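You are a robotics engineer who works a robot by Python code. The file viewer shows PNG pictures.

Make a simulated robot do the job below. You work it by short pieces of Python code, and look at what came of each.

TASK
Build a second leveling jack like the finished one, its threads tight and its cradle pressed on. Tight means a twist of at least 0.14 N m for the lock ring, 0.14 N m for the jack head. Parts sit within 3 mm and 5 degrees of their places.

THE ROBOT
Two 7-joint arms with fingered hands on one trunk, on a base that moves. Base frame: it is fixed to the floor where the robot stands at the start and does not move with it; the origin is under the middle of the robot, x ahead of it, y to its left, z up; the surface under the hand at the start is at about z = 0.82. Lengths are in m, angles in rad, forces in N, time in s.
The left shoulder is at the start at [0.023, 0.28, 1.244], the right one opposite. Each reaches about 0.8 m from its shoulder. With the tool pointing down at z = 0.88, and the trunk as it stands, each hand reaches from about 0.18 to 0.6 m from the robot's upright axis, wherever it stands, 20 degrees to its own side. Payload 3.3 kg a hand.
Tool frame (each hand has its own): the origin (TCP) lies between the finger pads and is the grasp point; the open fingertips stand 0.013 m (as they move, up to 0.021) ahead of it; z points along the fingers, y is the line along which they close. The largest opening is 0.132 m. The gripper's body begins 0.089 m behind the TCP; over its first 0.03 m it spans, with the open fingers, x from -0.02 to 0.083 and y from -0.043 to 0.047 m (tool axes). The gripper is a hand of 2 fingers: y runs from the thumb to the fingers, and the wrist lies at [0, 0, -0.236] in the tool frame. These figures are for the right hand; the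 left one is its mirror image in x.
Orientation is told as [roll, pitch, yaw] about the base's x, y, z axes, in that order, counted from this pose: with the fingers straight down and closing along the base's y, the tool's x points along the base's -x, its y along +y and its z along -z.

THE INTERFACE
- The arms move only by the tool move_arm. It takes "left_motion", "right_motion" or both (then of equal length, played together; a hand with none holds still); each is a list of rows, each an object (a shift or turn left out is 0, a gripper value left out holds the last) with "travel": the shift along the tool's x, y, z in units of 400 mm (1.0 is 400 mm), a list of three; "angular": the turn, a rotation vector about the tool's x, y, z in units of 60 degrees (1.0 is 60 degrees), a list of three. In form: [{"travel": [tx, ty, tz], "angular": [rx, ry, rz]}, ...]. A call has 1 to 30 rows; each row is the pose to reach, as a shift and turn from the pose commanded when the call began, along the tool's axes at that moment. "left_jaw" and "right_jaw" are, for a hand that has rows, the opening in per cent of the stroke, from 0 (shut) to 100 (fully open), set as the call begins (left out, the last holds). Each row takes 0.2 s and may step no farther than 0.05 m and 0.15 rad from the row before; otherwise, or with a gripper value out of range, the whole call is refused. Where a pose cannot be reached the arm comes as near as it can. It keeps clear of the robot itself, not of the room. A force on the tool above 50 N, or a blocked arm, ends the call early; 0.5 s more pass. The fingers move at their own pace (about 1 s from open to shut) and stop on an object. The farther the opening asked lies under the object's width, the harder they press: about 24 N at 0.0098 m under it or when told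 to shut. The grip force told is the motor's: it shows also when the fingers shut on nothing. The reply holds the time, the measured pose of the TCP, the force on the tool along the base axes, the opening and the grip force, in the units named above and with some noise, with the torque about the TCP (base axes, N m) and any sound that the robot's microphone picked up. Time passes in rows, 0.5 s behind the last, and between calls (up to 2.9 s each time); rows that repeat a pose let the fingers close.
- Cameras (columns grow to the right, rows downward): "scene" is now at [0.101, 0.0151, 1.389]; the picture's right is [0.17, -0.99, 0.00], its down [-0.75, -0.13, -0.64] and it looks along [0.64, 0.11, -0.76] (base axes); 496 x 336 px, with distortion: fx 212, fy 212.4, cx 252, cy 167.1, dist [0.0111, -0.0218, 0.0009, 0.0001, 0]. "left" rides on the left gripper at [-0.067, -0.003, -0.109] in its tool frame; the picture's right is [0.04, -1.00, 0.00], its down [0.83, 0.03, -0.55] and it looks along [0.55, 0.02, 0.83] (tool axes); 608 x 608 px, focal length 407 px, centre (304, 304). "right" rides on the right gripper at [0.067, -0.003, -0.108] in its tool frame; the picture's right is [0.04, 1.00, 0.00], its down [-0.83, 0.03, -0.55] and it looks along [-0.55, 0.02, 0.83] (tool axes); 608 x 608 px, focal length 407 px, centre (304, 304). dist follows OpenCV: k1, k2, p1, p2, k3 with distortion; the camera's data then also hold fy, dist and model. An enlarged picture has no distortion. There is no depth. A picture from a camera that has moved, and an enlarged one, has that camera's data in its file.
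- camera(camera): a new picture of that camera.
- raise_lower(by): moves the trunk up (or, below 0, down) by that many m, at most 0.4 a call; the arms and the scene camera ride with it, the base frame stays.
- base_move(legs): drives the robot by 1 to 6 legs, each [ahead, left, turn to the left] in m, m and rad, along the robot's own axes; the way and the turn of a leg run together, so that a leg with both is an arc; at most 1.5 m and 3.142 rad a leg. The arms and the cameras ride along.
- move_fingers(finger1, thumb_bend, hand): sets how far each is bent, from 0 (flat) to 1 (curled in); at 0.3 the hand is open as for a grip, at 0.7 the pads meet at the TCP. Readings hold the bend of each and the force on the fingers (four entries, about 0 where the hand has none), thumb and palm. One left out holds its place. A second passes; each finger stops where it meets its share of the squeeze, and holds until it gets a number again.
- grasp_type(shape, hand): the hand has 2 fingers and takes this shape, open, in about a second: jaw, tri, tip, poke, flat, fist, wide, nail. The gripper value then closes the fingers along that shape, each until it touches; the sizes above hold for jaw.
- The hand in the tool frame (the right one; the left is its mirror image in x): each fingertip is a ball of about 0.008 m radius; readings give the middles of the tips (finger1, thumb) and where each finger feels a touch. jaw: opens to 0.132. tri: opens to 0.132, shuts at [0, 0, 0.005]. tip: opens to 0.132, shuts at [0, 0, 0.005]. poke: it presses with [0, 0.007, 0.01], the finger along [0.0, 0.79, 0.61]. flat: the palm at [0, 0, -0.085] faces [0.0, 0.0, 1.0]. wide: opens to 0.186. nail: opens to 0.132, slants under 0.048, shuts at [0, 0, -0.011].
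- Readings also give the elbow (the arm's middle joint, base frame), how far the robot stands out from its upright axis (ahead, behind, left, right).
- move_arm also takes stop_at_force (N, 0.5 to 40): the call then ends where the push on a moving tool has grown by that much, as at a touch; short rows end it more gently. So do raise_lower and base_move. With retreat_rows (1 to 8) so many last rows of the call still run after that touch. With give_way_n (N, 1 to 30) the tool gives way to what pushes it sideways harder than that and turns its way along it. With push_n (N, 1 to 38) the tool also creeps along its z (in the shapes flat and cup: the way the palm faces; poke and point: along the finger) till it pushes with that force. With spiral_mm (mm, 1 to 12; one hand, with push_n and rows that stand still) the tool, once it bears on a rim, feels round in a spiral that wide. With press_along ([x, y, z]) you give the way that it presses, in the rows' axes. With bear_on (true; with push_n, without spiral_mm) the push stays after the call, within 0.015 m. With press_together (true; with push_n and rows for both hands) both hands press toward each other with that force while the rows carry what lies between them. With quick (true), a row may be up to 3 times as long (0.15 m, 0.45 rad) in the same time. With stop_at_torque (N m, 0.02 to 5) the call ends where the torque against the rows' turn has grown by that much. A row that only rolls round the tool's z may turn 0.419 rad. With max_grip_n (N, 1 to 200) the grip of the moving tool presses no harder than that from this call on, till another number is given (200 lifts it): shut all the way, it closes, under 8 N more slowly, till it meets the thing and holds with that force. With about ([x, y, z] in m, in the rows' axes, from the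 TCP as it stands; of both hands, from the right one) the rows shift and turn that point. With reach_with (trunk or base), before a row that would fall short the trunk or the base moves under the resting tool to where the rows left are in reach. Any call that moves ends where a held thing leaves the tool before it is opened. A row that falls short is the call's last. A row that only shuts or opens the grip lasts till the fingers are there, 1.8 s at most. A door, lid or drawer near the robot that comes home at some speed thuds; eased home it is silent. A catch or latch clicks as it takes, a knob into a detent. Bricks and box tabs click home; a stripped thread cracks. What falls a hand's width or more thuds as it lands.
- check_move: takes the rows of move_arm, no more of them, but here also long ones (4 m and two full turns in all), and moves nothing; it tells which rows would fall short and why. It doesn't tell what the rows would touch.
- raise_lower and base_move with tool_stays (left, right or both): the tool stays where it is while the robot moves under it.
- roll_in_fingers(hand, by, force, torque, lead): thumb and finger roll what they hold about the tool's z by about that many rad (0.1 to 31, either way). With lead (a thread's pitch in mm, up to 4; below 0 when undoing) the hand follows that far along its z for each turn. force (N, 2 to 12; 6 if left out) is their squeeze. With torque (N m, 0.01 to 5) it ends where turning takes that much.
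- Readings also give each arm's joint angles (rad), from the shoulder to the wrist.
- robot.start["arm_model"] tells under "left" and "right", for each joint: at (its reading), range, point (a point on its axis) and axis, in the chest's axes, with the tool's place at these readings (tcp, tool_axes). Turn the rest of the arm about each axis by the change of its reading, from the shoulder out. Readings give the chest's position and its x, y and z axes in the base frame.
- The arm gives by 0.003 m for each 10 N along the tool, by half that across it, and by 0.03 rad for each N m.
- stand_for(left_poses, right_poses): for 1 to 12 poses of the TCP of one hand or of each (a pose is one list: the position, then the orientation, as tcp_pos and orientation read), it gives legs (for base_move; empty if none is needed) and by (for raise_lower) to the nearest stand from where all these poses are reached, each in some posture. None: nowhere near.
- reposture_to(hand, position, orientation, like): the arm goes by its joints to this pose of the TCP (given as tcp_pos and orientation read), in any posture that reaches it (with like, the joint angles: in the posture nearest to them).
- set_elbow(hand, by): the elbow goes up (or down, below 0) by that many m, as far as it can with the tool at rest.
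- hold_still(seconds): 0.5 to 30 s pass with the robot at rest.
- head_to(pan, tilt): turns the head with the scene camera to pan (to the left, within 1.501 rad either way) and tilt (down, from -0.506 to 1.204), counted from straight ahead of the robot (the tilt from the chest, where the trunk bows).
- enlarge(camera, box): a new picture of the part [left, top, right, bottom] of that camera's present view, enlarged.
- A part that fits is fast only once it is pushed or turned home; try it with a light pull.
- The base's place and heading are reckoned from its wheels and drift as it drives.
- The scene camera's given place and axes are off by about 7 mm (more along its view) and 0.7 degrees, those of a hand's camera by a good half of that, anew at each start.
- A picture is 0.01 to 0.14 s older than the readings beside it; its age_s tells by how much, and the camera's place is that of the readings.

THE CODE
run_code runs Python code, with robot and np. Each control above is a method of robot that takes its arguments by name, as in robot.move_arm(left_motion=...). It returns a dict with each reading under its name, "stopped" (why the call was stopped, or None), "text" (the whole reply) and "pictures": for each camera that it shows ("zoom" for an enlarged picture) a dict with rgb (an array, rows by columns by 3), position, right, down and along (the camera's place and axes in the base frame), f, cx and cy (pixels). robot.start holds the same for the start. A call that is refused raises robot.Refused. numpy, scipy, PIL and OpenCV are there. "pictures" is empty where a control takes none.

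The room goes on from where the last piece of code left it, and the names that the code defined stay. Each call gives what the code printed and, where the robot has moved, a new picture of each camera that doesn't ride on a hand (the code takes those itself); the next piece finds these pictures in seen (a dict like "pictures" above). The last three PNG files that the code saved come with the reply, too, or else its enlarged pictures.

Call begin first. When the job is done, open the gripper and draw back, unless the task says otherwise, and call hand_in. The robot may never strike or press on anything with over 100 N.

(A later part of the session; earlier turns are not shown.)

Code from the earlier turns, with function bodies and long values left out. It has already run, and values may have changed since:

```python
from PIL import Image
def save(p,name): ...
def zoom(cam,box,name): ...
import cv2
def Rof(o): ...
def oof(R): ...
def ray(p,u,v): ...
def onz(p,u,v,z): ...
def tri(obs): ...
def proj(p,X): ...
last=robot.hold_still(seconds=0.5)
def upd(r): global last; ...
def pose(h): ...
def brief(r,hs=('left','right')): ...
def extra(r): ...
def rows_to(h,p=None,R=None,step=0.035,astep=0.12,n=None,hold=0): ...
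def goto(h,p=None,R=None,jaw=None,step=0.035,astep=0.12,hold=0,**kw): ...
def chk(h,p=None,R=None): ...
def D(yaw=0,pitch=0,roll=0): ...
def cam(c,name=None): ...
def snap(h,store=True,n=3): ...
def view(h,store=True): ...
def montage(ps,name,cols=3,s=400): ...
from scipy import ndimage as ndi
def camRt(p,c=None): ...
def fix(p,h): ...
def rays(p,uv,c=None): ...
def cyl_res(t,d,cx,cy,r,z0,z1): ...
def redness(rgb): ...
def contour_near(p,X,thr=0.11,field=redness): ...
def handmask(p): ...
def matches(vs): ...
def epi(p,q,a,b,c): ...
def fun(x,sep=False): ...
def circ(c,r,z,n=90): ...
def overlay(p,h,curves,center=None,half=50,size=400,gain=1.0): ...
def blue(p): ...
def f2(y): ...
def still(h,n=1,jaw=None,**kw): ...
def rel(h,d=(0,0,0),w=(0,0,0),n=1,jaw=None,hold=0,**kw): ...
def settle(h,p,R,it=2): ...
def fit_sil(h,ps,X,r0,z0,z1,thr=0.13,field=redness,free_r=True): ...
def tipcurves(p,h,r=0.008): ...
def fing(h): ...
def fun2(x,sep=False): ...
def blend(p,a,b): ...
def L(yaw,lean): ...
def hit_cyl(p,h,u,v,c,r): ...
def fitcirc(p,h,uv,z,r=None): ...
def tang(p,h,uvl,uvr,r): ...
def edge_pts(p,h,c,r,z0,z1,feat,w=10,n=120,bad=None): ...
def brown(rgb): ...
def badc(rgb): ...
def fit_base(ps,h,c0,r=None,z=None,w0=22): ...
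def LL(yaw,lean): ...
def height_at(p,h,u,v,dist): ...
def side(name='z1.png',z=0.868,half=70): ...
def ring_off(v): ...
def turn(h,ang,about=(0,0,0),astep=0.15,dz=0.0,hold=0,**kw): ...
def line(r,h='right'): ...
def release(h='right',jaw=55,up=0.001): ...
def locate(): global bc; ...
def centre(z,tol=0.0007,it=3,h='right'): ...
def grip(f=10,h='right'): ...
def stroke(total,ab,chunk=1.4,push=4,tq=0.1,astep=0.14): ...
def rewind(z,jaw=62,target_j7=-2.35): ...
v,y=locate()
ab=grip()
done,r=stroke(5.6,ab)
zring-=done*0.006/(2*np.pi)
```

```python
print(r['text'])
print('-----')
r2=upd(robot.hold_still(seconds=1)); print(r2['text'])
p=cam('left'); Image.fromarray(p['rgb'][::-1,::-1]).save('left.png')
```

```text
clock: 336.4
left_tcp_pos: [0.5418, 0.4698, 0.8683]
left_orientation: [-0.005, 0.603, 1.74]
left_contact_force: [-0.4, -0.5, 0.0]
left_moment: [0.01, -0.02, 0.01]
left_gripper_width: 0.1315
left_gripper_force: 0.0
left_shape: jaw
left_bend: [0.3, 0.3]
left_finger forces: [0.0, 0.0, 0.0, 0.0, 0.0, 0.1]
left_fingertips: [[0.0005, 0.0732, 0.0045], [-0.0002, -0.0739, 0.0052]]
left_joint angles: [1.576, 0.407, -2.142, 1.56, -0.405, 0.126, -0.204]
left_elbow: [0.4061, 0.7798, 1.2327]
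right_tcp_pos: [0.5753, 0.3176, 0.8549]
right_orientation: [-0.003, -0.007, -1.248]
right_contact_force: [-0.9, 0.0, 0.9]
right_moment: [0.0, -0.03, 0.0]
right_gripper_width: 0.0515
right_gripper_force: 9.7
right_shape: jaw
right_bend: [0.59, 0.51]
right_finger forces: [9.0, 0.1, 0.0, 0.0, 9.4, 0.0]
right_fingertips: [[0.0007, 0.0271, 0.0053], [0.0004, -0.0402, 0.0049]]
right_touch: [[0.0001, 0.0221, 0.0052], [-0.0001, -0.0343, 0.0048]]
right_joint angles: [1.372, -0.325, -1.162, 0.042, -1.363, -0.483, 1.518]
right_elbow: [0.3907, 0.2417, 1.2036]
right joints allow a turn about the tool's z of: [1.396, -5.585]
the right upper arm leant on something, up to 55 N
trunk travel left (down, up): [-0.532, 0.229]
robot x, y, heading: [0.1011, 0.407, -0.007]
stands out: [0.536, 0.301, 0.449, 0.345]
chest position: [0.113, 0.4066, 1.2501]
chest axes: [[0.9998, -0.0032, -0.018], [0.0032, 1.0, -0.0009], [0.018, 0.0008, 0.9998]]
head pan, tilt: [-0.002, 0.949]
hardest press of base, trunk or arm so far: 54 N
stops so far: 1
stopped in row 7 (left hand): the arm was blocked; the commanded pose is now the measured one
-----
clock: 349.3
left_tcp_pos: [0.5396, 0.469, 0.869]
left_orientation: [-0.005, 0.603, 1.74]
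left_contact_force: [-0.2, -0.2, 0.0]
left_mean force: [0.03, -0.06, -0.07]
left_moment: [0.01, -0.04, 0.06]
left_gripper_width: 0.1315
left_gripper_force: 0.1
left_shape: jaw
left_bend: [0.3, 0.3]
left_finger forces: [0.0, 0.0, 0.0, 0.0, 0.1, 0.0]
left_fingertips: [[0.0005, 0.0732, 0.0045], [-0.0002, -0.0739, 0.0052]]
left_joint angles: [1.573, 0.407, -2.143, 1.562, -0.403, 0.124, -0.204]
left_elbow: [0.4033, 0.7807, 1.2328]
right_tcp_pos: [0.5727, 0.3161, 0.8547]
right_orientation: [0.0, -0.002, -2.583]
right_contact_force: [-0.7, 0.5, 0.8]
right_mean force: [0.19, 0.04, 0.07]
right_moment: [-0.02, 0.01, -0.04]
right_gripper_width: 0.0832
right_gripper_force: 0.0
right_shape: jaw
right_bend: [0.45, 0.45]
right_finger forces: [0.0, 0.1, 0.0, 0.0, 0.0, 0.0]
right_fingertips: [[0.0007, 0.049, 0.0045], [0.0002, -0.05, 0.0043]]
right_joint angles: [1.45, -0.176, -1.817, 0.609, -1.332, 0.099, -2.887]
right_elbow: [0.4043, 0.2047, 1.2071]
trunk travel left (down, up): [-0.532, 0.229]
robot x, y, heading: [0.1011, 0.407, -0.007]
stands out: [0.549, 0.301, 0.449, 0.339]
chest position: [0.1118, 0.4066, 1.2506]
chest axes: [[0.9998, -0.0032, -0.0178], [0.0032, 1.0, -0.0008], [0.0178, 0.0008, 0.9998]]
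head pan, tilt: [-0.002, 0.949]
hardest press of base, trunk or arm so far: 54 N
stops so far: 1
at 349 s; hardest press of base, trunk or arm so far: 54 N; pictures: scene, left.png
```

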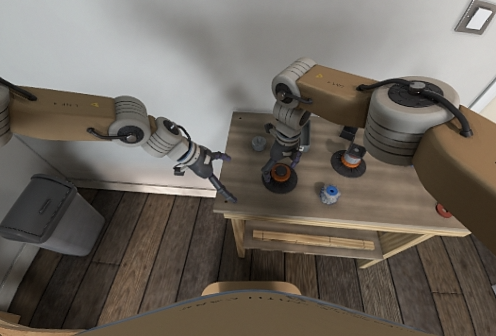

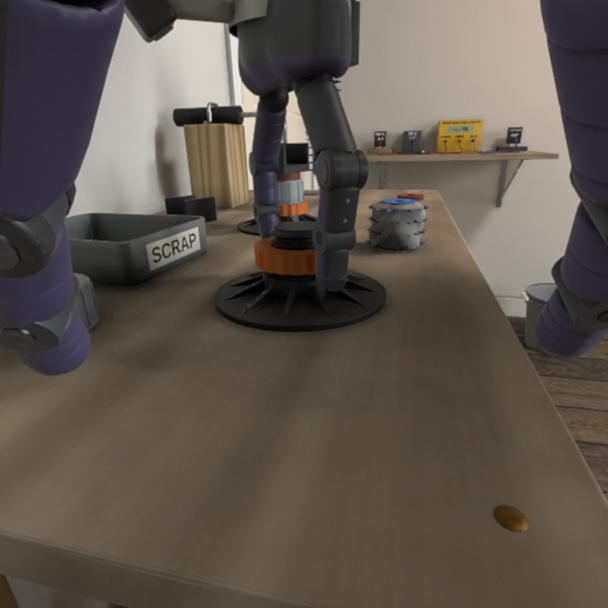

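```python
r=rel('right',[0,0,0.05],n=5); line(r)
r=goto('right',[0.52,0.25,0.95],D(2.2)); line(r); print(r['right_joint angles'])
r=goto('left',[0.50,0.50,0.98],LL(-1.2,0.4)); line(r,'left')
r=upd(robot.base_move(legs=[[0,0.12,0],[0.03,0,0]])); brief(r); print(r['robot x, y, heading'])
r=upd(robot.raise_lower(by=-0.06)); brief(r); print(r['chest position'],r['right_joint angles'],r['left_joint angles'])
```

```text
t351.3 p [0.5726, 0.3147, 0.903] o [0.0, -0.002, -2.583] F [-0.5, -0.4, 0.0] M [-0.01, 0.0, -0.01] w 0.0832 j7 -2.707 |  []
t355.1 p [0.5199, 0.2505, 0.9523] o [-0.001, 0.007, 2.2] F [0.7, -0.6, 0.1] M [-0.02, -0.03, 0.0] w 0.0832 j7 -0.88 |  []
[1.834, 0.232, -1.941, 1.564, -1.262, 0.234, -0.88]
t357.0 p [0.4987, 0.4989, 0.9803] o [0.0, 0.398, 1.944] F [-0.6, 0.2, -0.4] M [0.02, 0.01, 0.0] w 0.1315 j7 0.335 |  []
t 359.2 stopped: None
  left p [0.531, 0.6186, 0.9806] o [0.002, 0.396, 1.944] F [-0.2, -0.8, 0.4] M [0.0, 0.0, 0.0] w 0.1315 g 0.1
  right p [0.5512, 0.3697, 0.9519] o [0.002, 0.0, 2.2] F [-1.2, -0.1, -0.7] M [-0.01, 0.0, 0.04] w 0.0832 g 0.2
[0.1368, 0.5257, -0.003]
t 360.5 stopped: None
  left p [0.5304, 0.6192, 0.921] o [0.0, 0.398, 1.944] F [0.5, -0.3, -0.7] M [0.0, -0.01, -0.03] w 0.1315 g 0.1
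  right p [0.5501, 0.3694, 0.8937] o [0.0, 0.001, 2.2] F [-0.4, 0.7, -0.5] M [0.03, 0.04, 0.02] w 0.0832 g 0.0
[0.1456, 0.5258, 1.1856] [1.735, 0.265, -1.723, 1.527, -1.459, 0.131, -0.944] [1.625, 0.508, -1.513, 1.932, -1.239, -0.049, 0.229]
at 360 s; hardest press of base, trunk or arm so far: 54 N; pictures: scene
```

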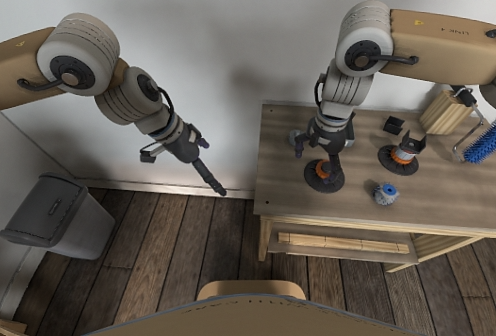

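```python
r=rel('right',[0,0,0.035],n=3)
r=goto('right',[0.572,0.315,0.93],D(2.9)); line(r); print(r['right_joint angles'],r['right_elbow'])
v=view('right',False); y,e,n=fit_base([v],'right',[0.572,0.315]); print(y,e,n); bc=y[:2].copy()
r=goto('left',[0.53,0.52,0.90],LL(-1.3,0.6)); line(r,'left'); print(r['left_joint angles'])
r=goto('left',[0.535,0.485,0.87],LL(-1.3,0.6)); line(r,'left'); print(r['left_joint angles'],r['left_elbow'])
q=side(z=0.845)
```

```text
t363.1 p [0.5722, 0.315, 0.9294] o [0.005, -0.005, 2.902] F [0.5, 0.0, 0.6] M [0.02, 0.0, -0.03] w 0.0832 j7 -1.71 |  []
[2.014, 0.319, -2.11, 1.546, -1.185, 0.405, -1.71] [0.4246, 0.1768, 1.2883]
[0.5723 0.315  0.057 ] 0.29 120
t364.8 p [0.5275, 0.5176, 0.8996] o [0.005, 0.597, 1.842] F [0.7, -0.9, -0.3] M [0.05, 0.01, 0.0] w 0.1315 j7 0.052 |  []
[1.436, 0.358, -1.48, 1.819, -1.035, -0.204, 0.052]
t365.7 p [0.5355, 0.4845, 0.8722] o [-0.003, 0.604, 1.844] F [-0.4, 0.6, -0.6] M [0.02, -0.02, -0.01] w 0.1315 j7 -0.007 |  []
[1.395, 0.248, -1.546, 1.679, -0.948, -0.246, -0.007] [0.4441, 0.85, 1.1322]
at 366 s; hardest press of base, trunk or arm so far: 54 N; pictures: scene, z1.png
```

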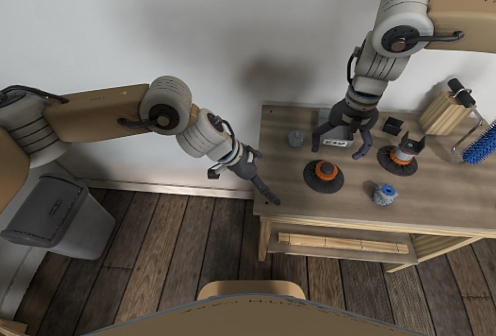

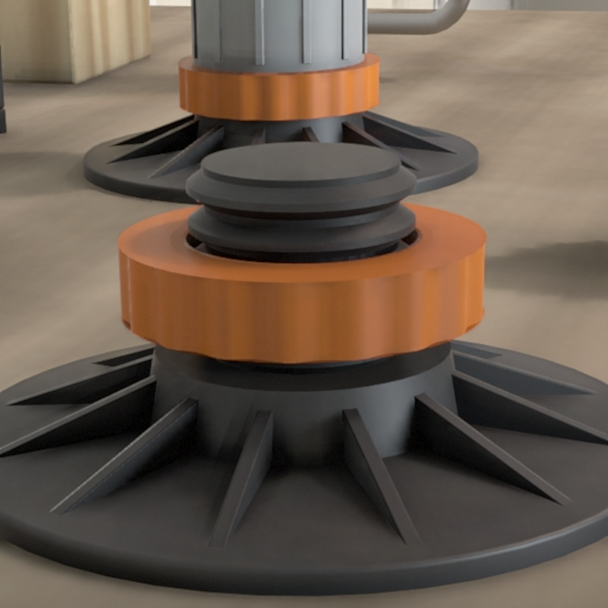

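```python
def guard(r,h='right'):
    j=r[h+'_joint angles']
    if 'leant' in r['text'] or j[1]<-0.1 or j[3]<0.8: raise RuntimeError('arm guard: '+str(j)+r['text'][-400:])
def stroke(total,ab,chunk=1.4,push=4,tq=0.1,astep=0.14):
    done=0
    while done<total-1e-6:
        a=min(chunk,total-done); y0=last['right_orientation'][2]
        r=turn('right',a,about=ab,astep=astep,push_n=push,stop_at_torque=tq,hold=2); line(r); guard(r)
        done+=(y0-r['right_orientation'][2]+1)%(2*np.pi)-1 if r['stopped'] else a
        if r['stopped']: break
    return done,r
def grip(f=10,h='right',pre=47):
    still(h,3,jaw=pre)
    r=still(h,4,jaw=0,max_grip_n=f); t=np.array(r[h+'_fingertips']); line(r,h); fing(h); return np.array([0,t[:,1].mean(),0])
r=goto('right',np.r_[bc,0.90],D(3.7)); v=centre(0.89,it=2); v=centre(zring+0.0145); print(last['right_joint angles'])
ab=grip(); print(ab)
done,r=stroke(5.0,ab,chunk=1.0,tq=0.08,astep=0.07); zring-=done*0.006/(2*np.pi); print(done,zring,r['right_joint angles']); extra(r)
q=side(z=0.845)
```

```text
centre: axis [0.5712 0.316 ] off [-1.6  1.2 -8.8] tilt [0. 0. 0.]
  centre: axis [0.5712 0.3156] off [-0.5 -1.1 -0.3] tilt [0. 0. 0.]
  centre: axis [0.5713 0.3176] off [  0.5   1.3 -33. ] tilt [0. 0. 0.]
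  centre: axis [0.571  0.3166] off [0.1 0.3 0.3] tilt [0. 0. 0.]
[1.915, 0.276, -2.264, 1.555, -0.969, 0.304, -2.44]
t376.6 p [0.5704, 0.316, 0.8561] o [0.001, 0.006, -2.581] F [0.0, -0.11, 0.19] M [0.04, 0.01, -0.01] w 0.0515 j7 -2.44 |  []
   right w 0.0515 g 10.0 tips [[0.0003, 0.034, 0.0045], [0.0004, -0.0342, 0.0051]] ff [8.9, 0.0, 0.1, 0.1, 9.1, 0.0] touch [[0.0005, 0.0282, 0.005], [-0.0012, -0.0281, 0.0048]] meanF [0.0, -0.11, 0.19]
[ 0.     -0.0001  0.    ]
t380.2 p [0.5704, 0.3159, 0.8559] o [-0.009, 0.003, 2.703] F [-0.29, -0.39, 3.69] M [0.0, -0.01, 0.0] w 0.0516 j7 -1.525 |  []
t383.8 p [0.5707, 0.3168, 0.8537] o [-0.006, -0.009, 1.7] F [-0.5, 0.36, 4.25] M [0.05, -0.01, 0.0] w 0.0516 j7 -0.597 |  []
t387.4 p [0.5716, 0.3181, 0.8515] o [0.002, -0.009, 0.699] F [0.35, -0.35, 3.17] M [0.01, 0.02, 0.01] w 0.0518 j7 0.351 |  []
t391.0 p [0.5709, 0.3172, 0.8514] o [0.008, -0.002, -0.297] F [-0.59, 0.44, 3.9] M [0.0, -0.04, 0.03] w 0.0519 j7 1.309 |  []
t394.6 p [0.57, 0.3176, 0.8504] o [0.007, 0.004, -1.301] F [-0.84, 0.87, 4.0] M [0.01, 0.01, -0.01] w 0.052 j7 2.314 |  []
5.0 0.8372776988506556 [1.555, 0.382, -1.625, 1.4, -1.485, -0.031, 2.314]
   > left_mean force: [-0.02, 0.28, 0.01]
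   > right_mean force: [-0.84, 0.87, 4.0]
   > right_touch: [[0.0006, 0.0289, 0.0052], [-0.001, -0.0276, 0.0042]]
   > right joints allow a turn about the tool's z of: [0.698, -5.585]
   > hardest press of base, trunk or arm so far: 54 N
   > stops so far: 1
at 395 s; hardest press of base, trunk or arm so far: 54 N; pictures: scene, z1.png
```

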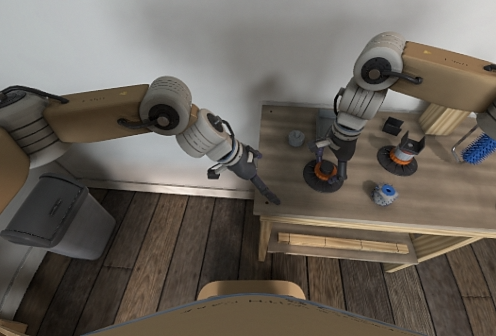

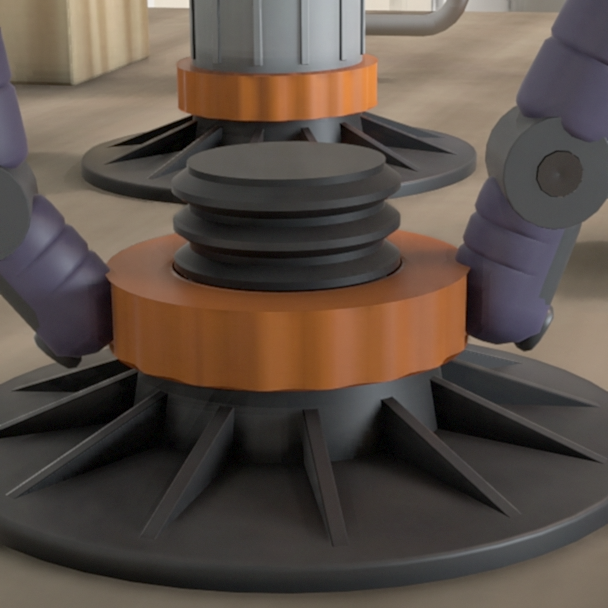

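```python
def strip():
    p=cam('left'); y,e,n=fit_base([p],'left',bc,w0=10)
    u=proj(fix(p,'left'),np.r_[y[:2],0.83])[0]
    q=fix(robot.enlarge(camera='left',box=[int(u[0]-90),int(u[1]-90),int(u[0]+90),int(u[1]+90)])['pictures']['zoom'],'left')
    a0=np.arctan2(*(q['position'][:2]-y[:2])[::-1]); az=np.radians(np.round(np.degrees(a0)/5)*5+np.arange(-45,45,0.25))
    g=cv2.cvtColor(q['rgb'],cv2.COLOR_RGB2GRAY).astype(float); rows=[]
    for r_ in np.linspace(0.036,0.048,13):
        z=0.8235+(0.052-r_)/0.028*0.0115
        uv=proj(q,np.c_[y[0]+r_*np.cos(az),y[1]+r_*np.sin(az),np.full(len(az),z)])-0.5
        rows.append(ndi.map_coordinates(g,uv.T[::-1],order=1))
    s=np.mean(rows,0); e_=np.abs(np.gradient(ndi.gaussian_filter1d(s,1.5)))
    ph=np.angle((e_*np.exp(12j*az)).sum())/12
    return round(float(np.degrees(ph)),1)
def mz(n=8,h='right'):
    m=[];f=[]
    for i in range(n):
        r=upd(robot.hold_still(seconds=0.5)); m.append(r[h+'_moment']); f.append(r[h+'_mean force'])
    m=np.array(m); return m.mean(0).round(3),np.mean(f,0).round(1),m[:,2].tolist()
print('rib phase',strip())
v=rewind(0.838+0.0135); print('rib phase',strip(),'zero',mz(12))
ab=grip(18); print(ab,'rib phase',strip())
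r=still('right',10,push_n=12); line(r); fing('right'); print(mz(6),strip())
q=side(z=0.845)
```

```text
rib phase -13.0
t400.6 p [0.5712, 0.318, 0.8513] o [-0.006, 0.002, -2.58] F [0.1, 1.0, 0.7] M [0.01, 0.0, 0.0] w 0.082 j7 -2.442 |  []
  centre: axis [0.5746 0.3173] off [ 2.7 -0.7  0.4] tilt [-0.008 -0.002 -0.   ]
  centre: axis [0.5748 0.3171] off [ 0.8  0.2 -0.6] tilt [0. 0. 0.]
  centre: axis [0.5742 0.3163] off [-0.3  0.2  1.2] tilt [0. 0. 0.]
rib phase -11.3 zero (array([-0.004, -0.002, -0.002]), array([ 0. , -0. ,  0.1]), [0.03, -0.01, -0.03, -0.02, 0.02, -0.01, 0.0, -0.03, 0.0, 0.01, 0.01, 0.0])
t413.8 p [0.5739, 0.3161, 0.8512] o [0.001, -0.001, -2.585] F [-0.07, 0.06, 0.03] M [-0.05, -0.01, 0.0] w 0.051 j7 -2.447 |  []
   right w 0.051 g 18.3 tips [[0.0008, 0.0332, 0.0054], [0.0002, -0.0343, 0.0039]] ff [16.7, 0.0, 0.0, 0.0, 16.8, 0.1] touch [[-0.0012, 0.0284, 0.0049], [0.0012, -0.0281, 0.0048]] meanF [-0.07, 0.06, 0.03]
[ 0.     -0.0005  0.    ] rib phase -12.4
t416.0 p [0.574, 0.3178, 0.8496] o [0.001, 0.001, -2.585] F [-0.85, -0.53, 10.51] M [0.01, 0.02, 0.02] w 0.0513 j7 -2.45 |  []
   right w 0.0513 g 17.9 tips [[0.0008, 0.0332, 0.0054], [0.0006, -0.0332, 0.0045]] ff [19.2, 0.0, 0.1, 0.0, 19.3, 0.0] touch [[0.0001, 0.0278, 0.0048], [0.0006, -0.0276, 0.0047]] meanF [-0.85, -0.53, 10.51]
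(array([0.013, 0.008, 0.022]), array([-0.8, -0.7, 11.2]), [0.03, 0.0, 0.01, 0.04, 0.02, 0.03]) -12.4
at 419 s; hardest press of base, trunk or arm so far: 54 N; pictures: scene, z1.png
```

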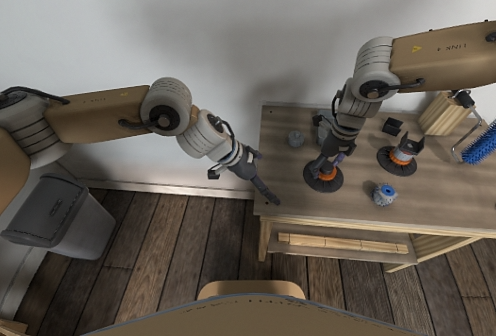

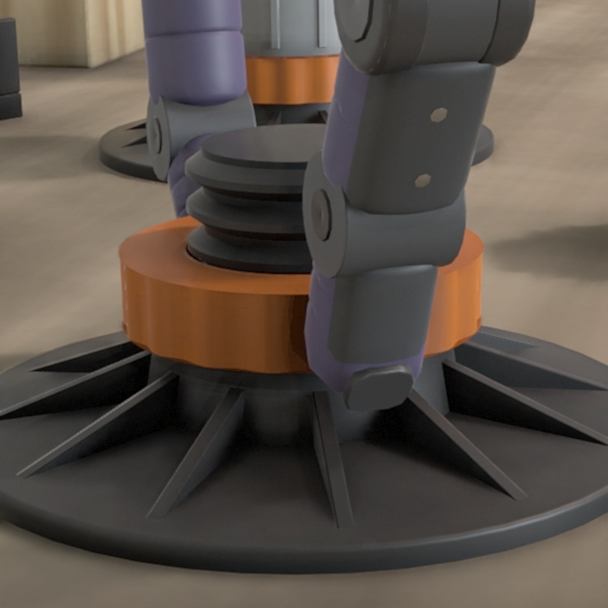

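```python
def nudge(a,push=12,tq=0.1,n=5,astep=0.025):
    r=turn('right',a,about=ab,astep=astep,push_n=push,stop_at_torque=tq,hold=1); guard(r)
    st=r['stopped']; m0=r['right_moment'][2]
    snd=[l for l in r['text'].split('\n') if l.split(':')[0] not in robot.start.keys() and not l.startswith(('left_','right_','right joints','hardest','stops so','stopped'))]
    m,f,ms=mz(n)
    print('yaw',last['right_orientation'][2],'z',last['right_tcp_pos'][2],'M0',m0,'M',m,'F',f,ms,'rib',strip(),'|',(st or '')[:60],snd)
    return m[2],st
for i in range(12):
    m,st=nudge(0.1)
    if m>0.07 or st: break
```

```text
yaw -2.681 z 0.8491 M0 0.03 M [0.036 0.012 0.012] F [ 0.1 -0.9 12.8] [0.0, 0.04, -0.01, 0.03, 0.0] rib -11.7 |  []
yaw -2.778 z 0.8491 M0 0.04 M [0.028 0.024 0.028] F [-0.1 -1.2 11.4] [0.05, 0.02, 0.0, 0.02, 0.05] rib -12.1 |  []
yaw -2.882 z 0.8496 M0 0.01 M [0.03  0.012 0.042] F [-0.8  0.8 12.7] [0.04, 0.04, 0.04, 0.06, 0.03] rib -13.0 |  []
yaw -2.98 z 0.8493 M0 0.05 M [-0.006 -0.     0.042] F [-0.1 -1.5 12.8] [0.05, 0.03, 0.04, 0.04, 0.05] rib -11.9 |  []
yaw -3.08 z 0.8492 M0 0.02 M [ 0.01  -0.004  0.052] F [ 0.  -1.  13.1] [0.07, 0.06, 0.04, 0.08, 0.01] rib -12.9 |  []
yaw 3.101 z 0.8492 M0 0.04 M [-0.028 -0.014  0.036] F [-0.1 -1.1 11.3] [0.02, 0.06, 0.03, 0.03, 0.04] rib -13.0 |  []
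yaw 3.004 z 0.8487 M0 0.09 M [-0.006 -0.02   0.044] F [-0.5 -1.5 12.9] [0.04, 0.0, 0.04, 0.09, 0.05] rib -12.6 |  []
yaw 2.906 z 0.8485 M0 0.03 M [-0.008  0.     0.018] F [ 0.2 -0.9 13. ] [0.01, 0.04, 0.0, 0.03, 0.01] rib -12.9 |  []
yaw 2.809 z 0.8485 M0 0.02 M [-0.018  0.012  0.02 ] F [ 0.1 -1.2 12.6] [0.05, -0.01, 0.04, 0.02, 0.0] rib -13.1 |  []
yaw 2.704 z 0.8484 M0 0.03 M [-0.068  0.042  0.046] F [-0.1 -0.6 13. ] [0.03, 0.04, 0.07, 0.04, 0.05] rib -13.1 |  []
yaw 2.605 z 0.8483 M0 0.03 M [-0.078  0.036  0.048] F [ 0.6 -1.2 13.3] [0.08, 0.03, 0.03, 0.07, 0.03] rib -13.2 |  []
yaw 2.505 z 0.8483 M0 0.1 M [-0.05   0.03   0.082] F [ 0.1 -0.9 10.7] [0.07, 0.07, 0.07, 0.11, 0.09] rib -13.1 |  []
at 464 s; hardest press of base, trunk or arm so far: 54 N; pictures: scene, 581_zoom.png, 589_zoom.png, 597_zoom.png
```

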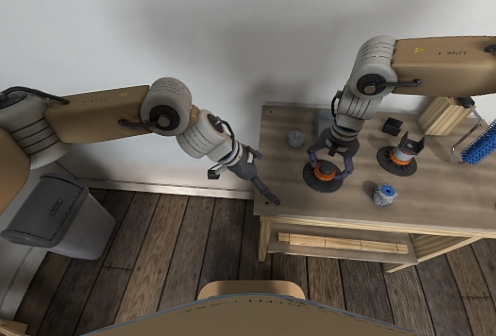

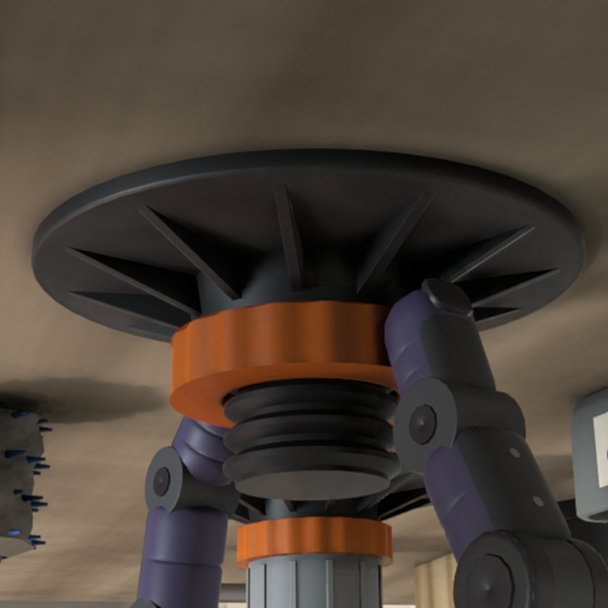

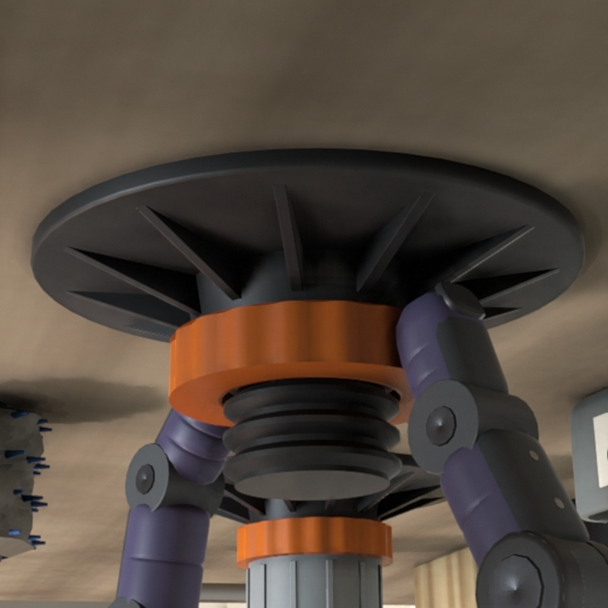

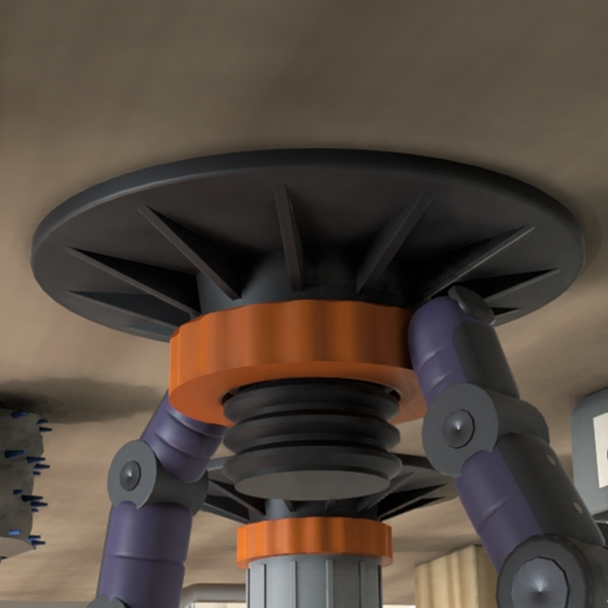

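```python
for i in range(10):
    m,st=nudge(0.04,tq=0.12,n=6,astep=0.02)
    if m>0.15 or st: break
fing('right'); q=side(z=0.845)
```

```text
yaw 2.467 z 0.8481 M0 0.1 M [-0.063  0.038  0.092] F [ 0.1 -1.1 12.8] [0.1, 0.1, 0.1, 0.12, 0.06, 0.07] rib -13.4 |  []
yaw 2.426 z 0.8482 M0 0.14 M [-0.047  0.037  0.142] F [-0.5 -1.1 11.3] [0.14, 0.12, 0.15, 0.14, 0.16, 0.14] rib -12.7 |  []
yaw 2.39 z 0.8483 M0 0.2 M [-0.082  0.077  0.167] F [-0.1 -1.  11.2] [0.16, 0.18, 0.15, 0.15, 0.17, 0.19] rib -13.8 |  []
   right w 0.0517 g 18.2 tips [[0.0001, 0.0339, 0.0042], [0.0006, -0.0332, 0.0045]] ff [20.6, 0.0, 0.1, 0.0, 18.4, 0.0] touch [[-0.0015, 0.0294, 0.0064], [0.0003, -0.0275, 0.0043]] meanF [0.05, -0.71, 11.37]
at 476 s; hardest press of base, trunk or arm so far: 54 N; pictures: scene, z1.png
```

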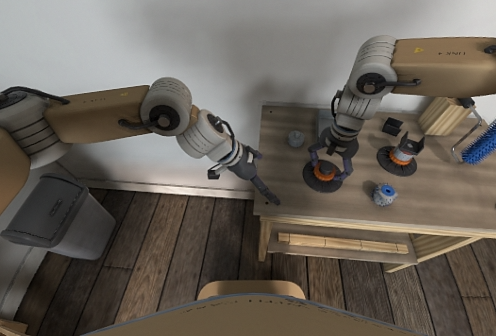

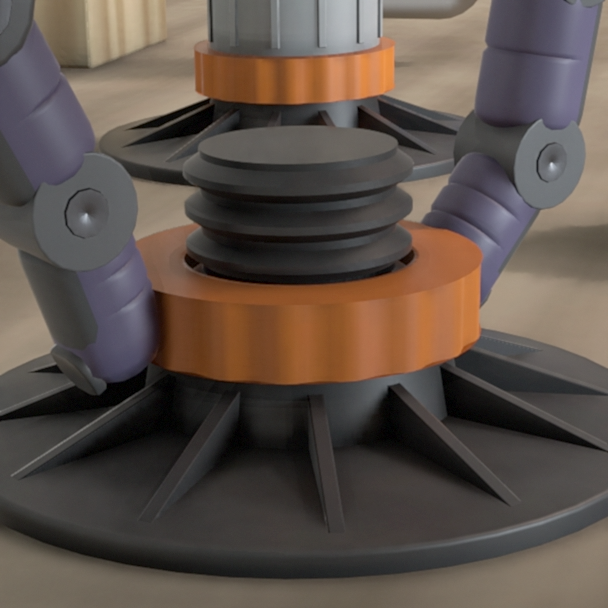

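```python
for i in range(4):
    m,st=nudge(0.03,push=14,tq=0.12,n=8,astep=0.015)
    if m>0.205 or st: break
fing('right'); q=side(z=0.845)
```

```text
yaw 2.359 z 0.8482 M0 0.19 M [-0.089  0.1    0.206] F [ 0.2 -0.6 13.3] [0.22, 0.21, 0.21, 0.19, 0.2, 0.22, 0.18, 0.22] rib -15.0 |  []
   right w 0.0517 g 18.3 tips [[0.0001, 0.0339, 0.0042], [0.0006, -0.0332, 0.0045]] ff [21.9, 0.0, 0.1, 0.0, 18.9, 0.1] touch [[-0.0008, 0.0303, 0.0068], [0.0009, -0.0277, 0.0042]] meanF [-0.13, -0.63, 13.02]
at 481 s; hardest press of base, trunk or arm so far: 54 N; pictures: scene, z1.png
```

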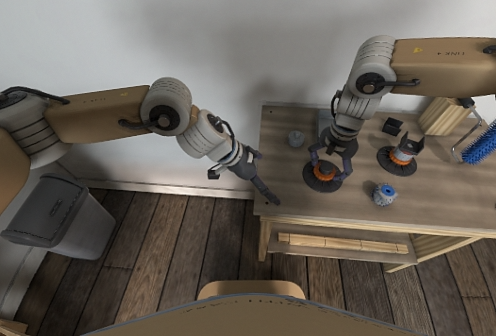

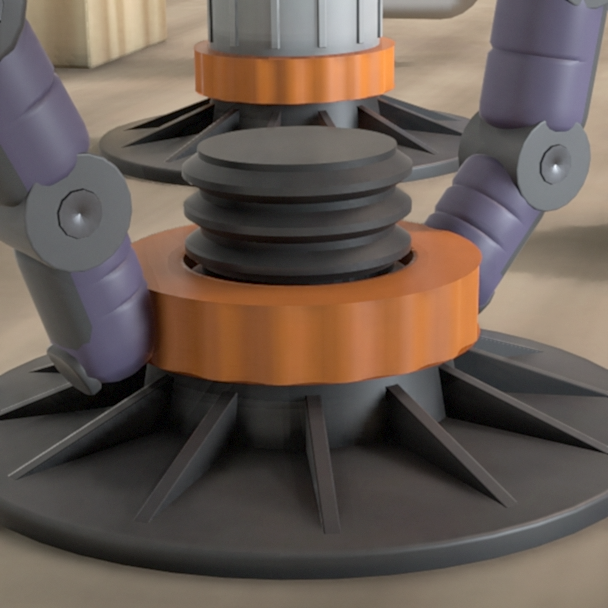

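```python
r=still('right',3,jaw=60); line(r)
r=rel('right',[0,0,0.008],n=2); r=turn('right',0.4,astep=0.2)
v=centre(0.8535)
ab=grip(18); r=still('right',10,push_n=14); line(r); fing('right'); print(mz(6),strip())
q=side('z2.png',z=0.845)
for i in range(10):
    m,st=nudge(0.03,push=14,tq=0.15,n=5,astep=0.015); fing('right')
    if m>0.17 or st: break
q=side(z=0.845)
```

```text
t483.2 p [0.5746, 0.3164, 0.8481] o [0.003, 0.011, 2.359] F [0.01, -0.19, -0.17] M [-0.01, 0.0, 0.01] w 0.0775 j7 -1.225 |  []
  centre: axis [0.5734 0.3161] off [-0.3 -0.8  3.6] tilt [0. 0. 0.]
  centre: axis [0.5743 0.3153] off [ 0.2 -0.4 -0.6] tilt [0. 0. 0.]
t489.9 p [0.5739, 0.3166, 0.8538] o [0.001, 0.003, 1.951] F [0.32, 0.07, -0.08] M [0.01, 0.05, 0.0] w 0.0499 j7 -0.846 |  []
   right w 0.0499 g 18.0 tips [[-0.001, 0.0332, 0.0044], [0.0, -0.0329, 0.0039]] ff [16.7, 0.0, 0.0, 0.0, 16.9, 0.0] touch [[-0.0005, 0.0277, 0.0048], [-0.0009, -0.0282, 0.004]] meanF [0.32, 0.07, -0.08]
t492.1 p [0.5744, 0.3155, 0.8509] o [-0.002, 0.003, 1.951] F [-0.15, -1.33, 12.69] M [-0.01, 0.01, 0.02] w 0.0505 j7 -0.85 |  []
   right w 0.0505 g 17.8 tips [[-0.001, 0.0332, 0.0044], [0.0, -0.0329, 0.0039]] ff [19.9, 0.0, 0.1, 0.1, 19.2, 0.0] touch [[0.0, 0.0281, 0.0054], [-0.0001, -0.0281, 0.0036]] meanF [-0.15, -1.33, 12.69]
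(array([-0.015,  0.   ,  0.002]), array([-0.1, -1.4, 13.9]), [-0.04, 0.02, -0.01, 0.02, 0.03, -0.01]) -14.6
yaw 1.928 z 0.8527 M0 0.01 M [-0.028  0.014  0.022] F [-0.1 -0.2  3.9] [0.0, 0.03, 0.02, 0.03, 0.03] rib 14.6 | stopped in row 3 (right hand): the torque grew by the amount []
   right w 0.0505 g 18.0 tips [[-0.001, 0.0332, 0.0044], [0.0, -0.0329, 0.0039]] ff [19.0, 0.1, 0.0, 0.1, 19.0, 0.0] touch [[-0.0005, 0.0286, 0.0058], [0.0001, -0.0284, 0.0042]] meanF [0.23, -0.33, 4.47]
at 499 s; hardest press of base, trunk or arm so far: 54 N; pictures: scene, z2.png, z1.png
```

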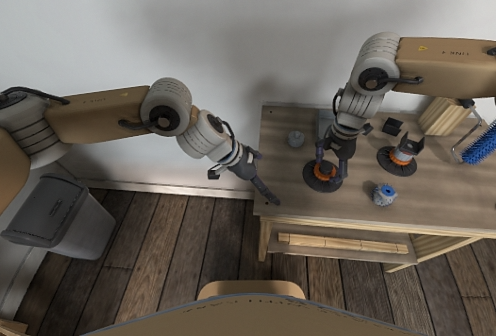

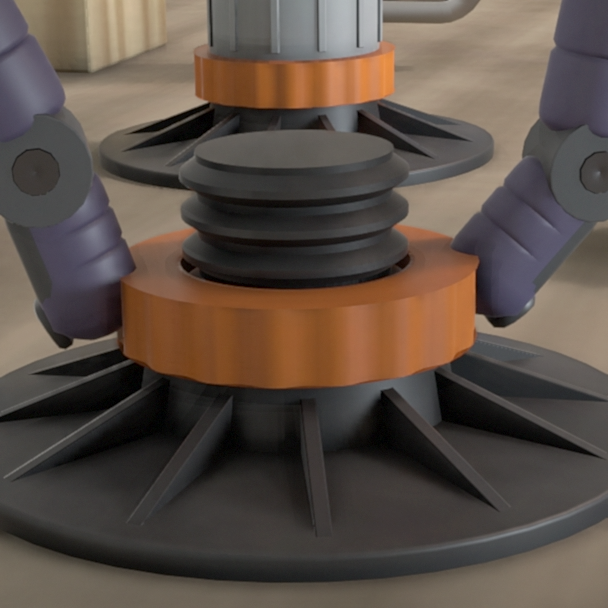

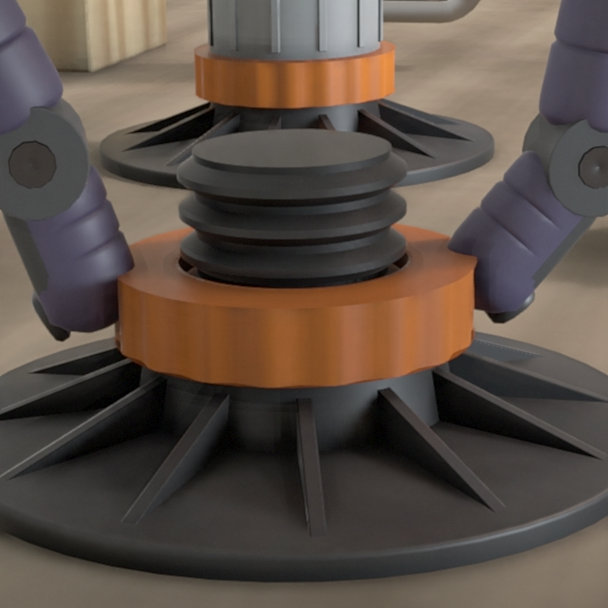

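```python
r=still('right',10,push_n=15); line(r)
for i in range(10):
    m,st=nudge(0.012,push=15,tq=0.25,n=6,astep=0.006)
    if m>0.19 or st: break
fing('right'); q=side(z=0.845)
```

```text
t501.1 p [0.5747, 0.3157, 0.8509] o [-0.008, 0.007, 1.928] F [-0.45, -1.01, 13.14] M [0.02, -0.04, 0.01] w 0.0506 j7 -0.827 |  []
yaw 1.922 z 0.851 M0 0.12 M [-0.028  0.027  0.067] F [ 0.2 -1.1 14.4] [0.07, 0.07, 0.05, 0.09, 0.08, 0.04] rib -15.0 |  []
yaw 1.913 z 0.8509 M0 0.13 M [-0.01  0.03  0.12] F [ 0.2 -1.2 14.5] [0.13, 0.09, 0.11, 0.14, 0.12, 0.13] rib 13.8 |  []
yaw 1.904 z 0.8509 M0 0.15 M [-0.017  0.043  0.145] F [ 0.3 -1.2 14.6] [0.18, 0.12, 0.17, 0.14, 0.13, 0.13] rib 13.6 |  []
yaw 1.889 z 0.8507 M0 0.18 M [-0.027  0.045  0.137] F [ 0.2  0.  16.1] [0.17, 0.13, 0.15, 0.15, 0.14, 0.08] rib 13.2 |  []
yaw 1.873 z 0.8508 M0 0.17 M [-0.02   0.055  0.163] F [ 0.4 -0.1 14.3] [0.18, 0.17, 0.14, 0.18, 0.14, 0.17] rib 12.9 |  []
yaw 1.867 z 0.8507 M0 0.16 M [-0.01   0.068  0.155] F [ 0.1 -0.  14.1] [0.17, 0.15, 0.14, 0.15, 0.14, 0.18] rib 12.4 |  []
yaw 1.854 z 0.8507 M0 0.14 M [-0.003  0.045  0.16 ] F [-0.   0.1 14.2] [0.19, 0.15, 0.17, 0.15, 0.16, 0.14] rib 12.7 |  []
yaw 1.838 z 0.8507 M0 0.17 M [-0.027  0.068  0.142] F [-0.1 -0.1 13.9] [0.15, 0.17, 0.15, 0.14, 0.12, 0.12] rib 12.8 |  []
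yaw 1.831 z 0.8511 M0 0.18 M [-0.025  0.108  0.153] F [ 0.4 -0.3 15.5] [0.15, 0.18, 0.14, 0.17, 0.13, 0.15] rib 12.1 |  []
yaw 1.82 z 0.8512 M0 0.24 M [-0.035  0.105  0.168] F [ 0.1 -0.4 15.4] [0.17, 0.17, 0.19, 0.15, 0.17, 0.16] rib 11.7 |  []
   right w 0.0508 g 17.7 tips [[-0.0003, 0.0347, 0.0047], [0.0004, -0.0322, 0.0038]] ff [18.7, 0.0, 0.0, 0.0, 18.8, 0.1] touch [[-0.0002, 0.0295, 0.0046], [-0.0003, -0.0267, 0.0045]] meanF [0.0, -0.47, 15.41]
at 540 s; hardest press of base, trunk or arm so far: 54 N; pictures: scene, z1.png
```

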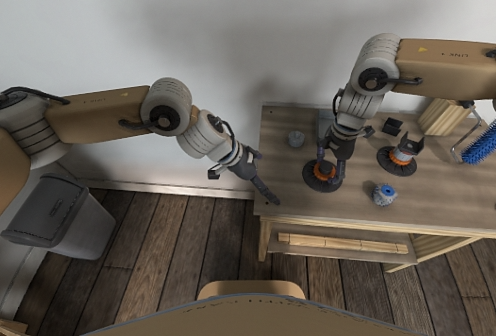

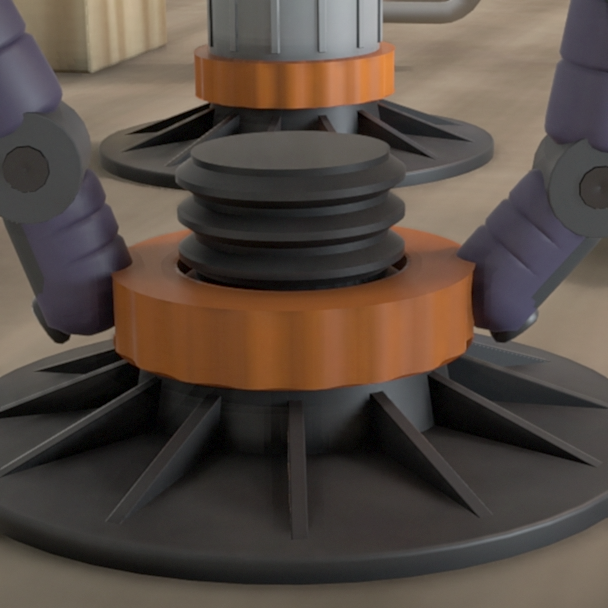

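```python
r=still('right',4,jaw=0,max_grip_n=26); line(r); fing('right')
r=still('right',10,push_n=23); line(r); fing('right'); print(mz(5),strip())
q=side('z2.png',z=0.845)
for i in range(8):
    m,st=nudge(0.015,push=23,tq=0.25,n=6,astep=0.0075)
    if m>0.205 or st: break
fing('right'); q=side(z=0.845)
```

```text
t540.6 p [0.5754, 0.3155, 0.851] o [-0.007, 0.002, 1.82] F [0.7, -0.25, 15.1] M [-0.03, 0.12, 0.15] w 0.0508 j7 -0.73 |  []
   right w 0.0508 g 24.5 tips [[-0.0003, 0.0347, 0.0047], [0.0004, -0.0322, 0.0038]] ff [24.1, 0.0, 0.0, 0.0, 25.0, 0.0] touch [[0.0004, 0.0287, 0.0054], [-0.0001, -0.0273, 0.004]] meanF [0.7, -0.25, 15.1]
t542.8 p [0.5748, 0.3176, 0.8506] o [-0.01, 0.002, 1.82] F [-0.88, -0.71, 21.56] M [-0.04, 0.12, 0.12] w 0.0509 j7 -0.731 |  []
   right w 0.0509 g 23.6 tips [[-0.0009, 0.0339, 0.004], [0.0004, -0.0322, 0.0038]] ff [27.4, 0.0, 0.0, 0.0, 25.8, 0.1] touch [[-0.0001, 0.029, 0.0037], [-0.0001, -0.0269, 0.0041]] meanF [-0.88, -0.71, 21.56]
(array([-0.036,  0.08 ,  0.122]), array([-1.1, -1. , 22.6]), [0.13, 0.11, 0.12, 0.15, 0.1]) 11.4
yaw 1.802 z 0.8505 M0 0.18 M [-0.022  0.078  0.148] F [-1.6 -1.  23. ] [0.15, 0.16, 0.16, 0.17, 0.12, 0.13] rib 10.7 |  []
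yaw 1.789 z 0.8504 M0 0.19 M [-0.042  0.087  0.165] F [-1.2 -1.  23.1] [0.19, 0.17, 0.18, 0.15, 0.12, 0.18] rib 10.6 |  []
yaw 1.775 z 0.8503 M0 0.22 M [-0.025  0.033  0.173] F [ 0.2 -1.  22.9] [0.2, 0.19, 0.16, 0.18, 0.15, 0.16] rib 10.1 |  []
yaw 1.757 z 0.8502 M0 0.25 M [-0.013  0.01   0.198] F [ 0.1 -1.3 23. ] [0.22, 0.23, 0.21, 0.22, 0.15, 0.16] rib 9.9 |  []
yaw 1.746 z 0.8497 M0 0.22 M [-0.015  0.065  0.177] F [-1.7 -1.  23.4] [0.21, 0.17, 0.17, 0.18, 0.16, 0.17] rib 10.0 |  []
yaw 1.728 z 0.8497 M0 0.2 M [0.01  0.003 0.182] F [ 0.6  0.4 22.6] [0.19, 0.21, 0.19, 0.18, 0.18, 0.14] rib 9.3 |  []
yaw 1.715 z 0.8496 M0 0.25 M [-0.01   0.043  0.192] F [-1.4 -0.4 23.6] [0.21, 0.21, 0.19, 0.18, 0.19, 0.17] rib 9.2 |  []
yaw 1.698 z 0.8496 M0 0.22 M [0.017 0.005 0.193] F [ 0.6  0.6 23.1] [0.22, 0.23, 0.2, 0.17, 0.17, 0.17] rib 8.7 |  []
   right w 0.0516 g 24.1 tips [[-0.0009, 0.0339, 0.004], [0.0004, -0.0322, 0.0038]] ff [26.8, 0.0, 0.0, 0.0, 27.4, 0.0] touch [[0.0004, 0.0296, 0.0038], [-0.0003, -0.0273, 0.0034]] meanF [0.4, 0.25, 22.95]
at 576 s; hardest press of base, trunk or arm so far: 54 N; pictures: scene, z2.png, z1.png
```

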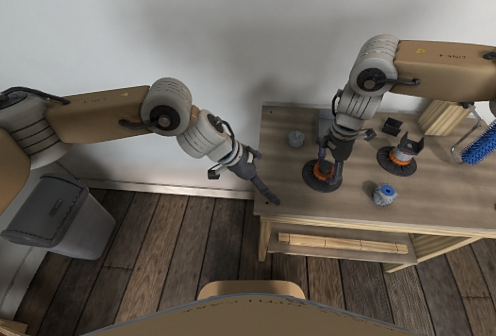

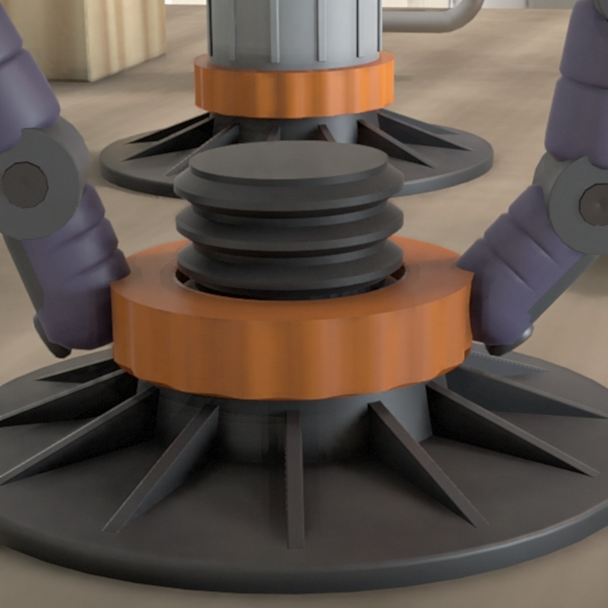

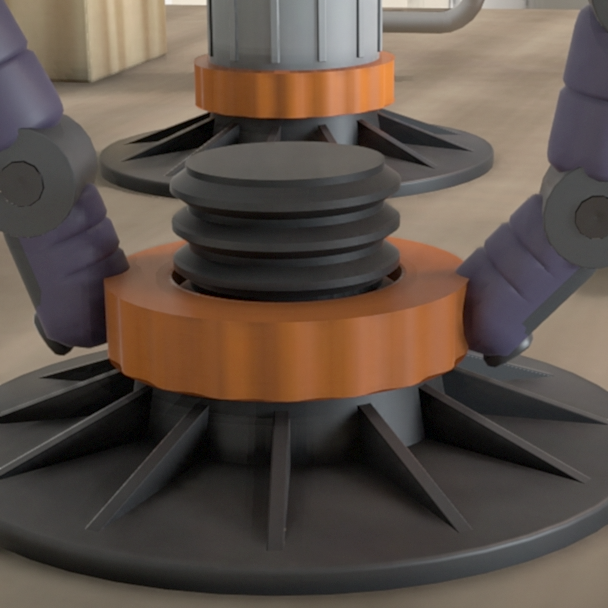

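```python
r=still('right',3,jaw=62); line(r)
r=rel('right',[0,0,0.06],n=6); line(r)
q=side(z=0.845)
r=goto('right',[0.60,0.36,0.94],D(0.3)); line(r); print(r['right_joint angles'])
v=view('right',False); save(v,'right.png'); H1=v
```

```text
t578.3 p [0.577, 0.3164, 0.8502] o [-0.009, 0.002, 1.698] F [-0.24, 0.15, 0.28] M [-0.01, -0.02, -0.04] w 0.0806 j7 -0.613 |  []
t580.0 p [0.5744, 0.3165, 0.9] o [-0.008, 0.0, 1.689] F [-0.3, 0.6, -0.3] M [0.01, -0.02, -0.01] w 0.0806 j7 -0.532 |  []
t583.4 p [0.6, 0.359, 0.9391] o [0.001, 0.003, 0.304] F [0.0, -0.4, -1.0] M [0.0, -0.01, 0.03] w 0.0806 j7 0.805 |  []
[1.96, 0.141, -2.051, 1.269, -1.269, 0.466, 0.805]
at 584 s; hardest press of base, trunk or arm so far: 54 N; pictures: scene, z1.png, right.png
```

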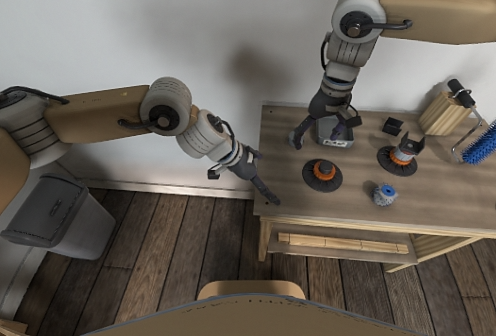

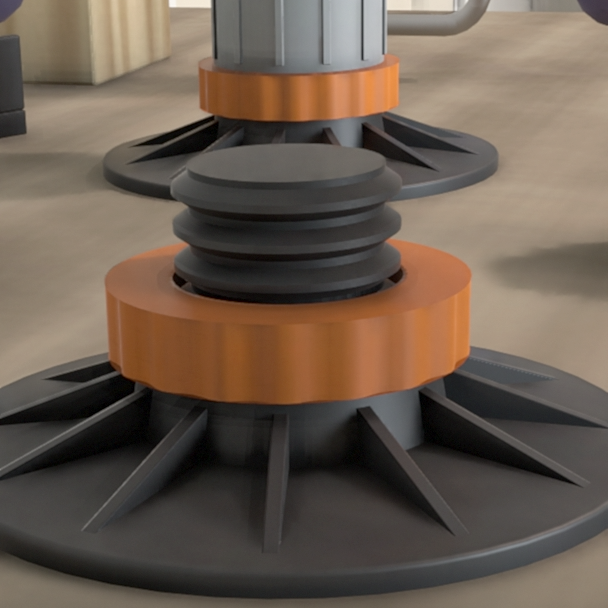

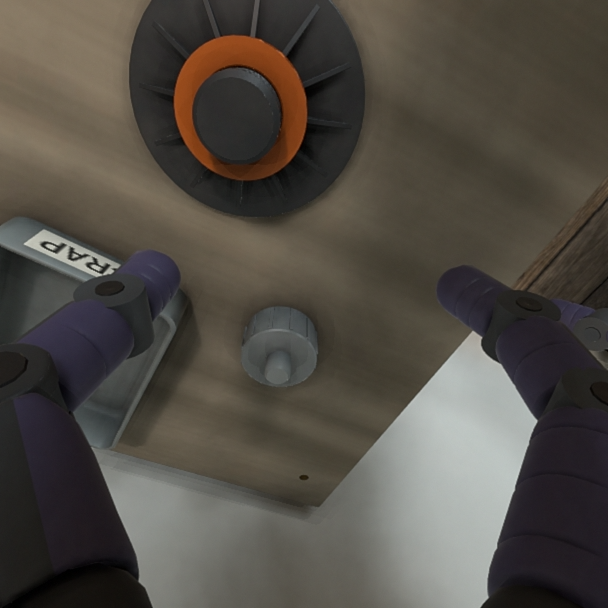

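```python
zH1=zoom('right',[225,292,335,402],'z1.png')
r=goto('left',[0.50,0.60,0.93],LL(-0.9,0.5)); line(r,'left')
r=goto('right',[0.58,0.30,0.93],L(0.75,0.3)); line(r); print(r['right_joint angles'])
H2=view('right',False); save(H2,'right.png')
u=proj(fix(H2,'right'),[0.70,0.385,0.84])[0]; print(u)
zH2=zoom('right',[int(u[0]-60),int(u[1]-60),int(u[0]+60),int(u[1]+60)],'z2.png')
```

```text
t585.3 p [0.4983, 0.6013, 0.9287] o [0.0, 0.503, 2.239] F [0.9, 0.5, 1.2] M [0.0, 0.03, -0.03] w 0.1315 j7 0.801 |  []
t587.3 p [0.58, 0.2996, 0.9308] o [0.0, -0.3, 0.744] F [-0.3, -0.4, 0.5] M [-0.01, -0.01, -0.03] w 0.0806 j7 0.471 |  []
[2.021, 0.654, -2.077, 1.868, -0.97, 0.115, 0.471]
[275.5705 329.534 ]
at 588 s; hardest press of base, trunk or arm so far: 54 N; pictures: scene, z1.png, right.png, z2.png
```

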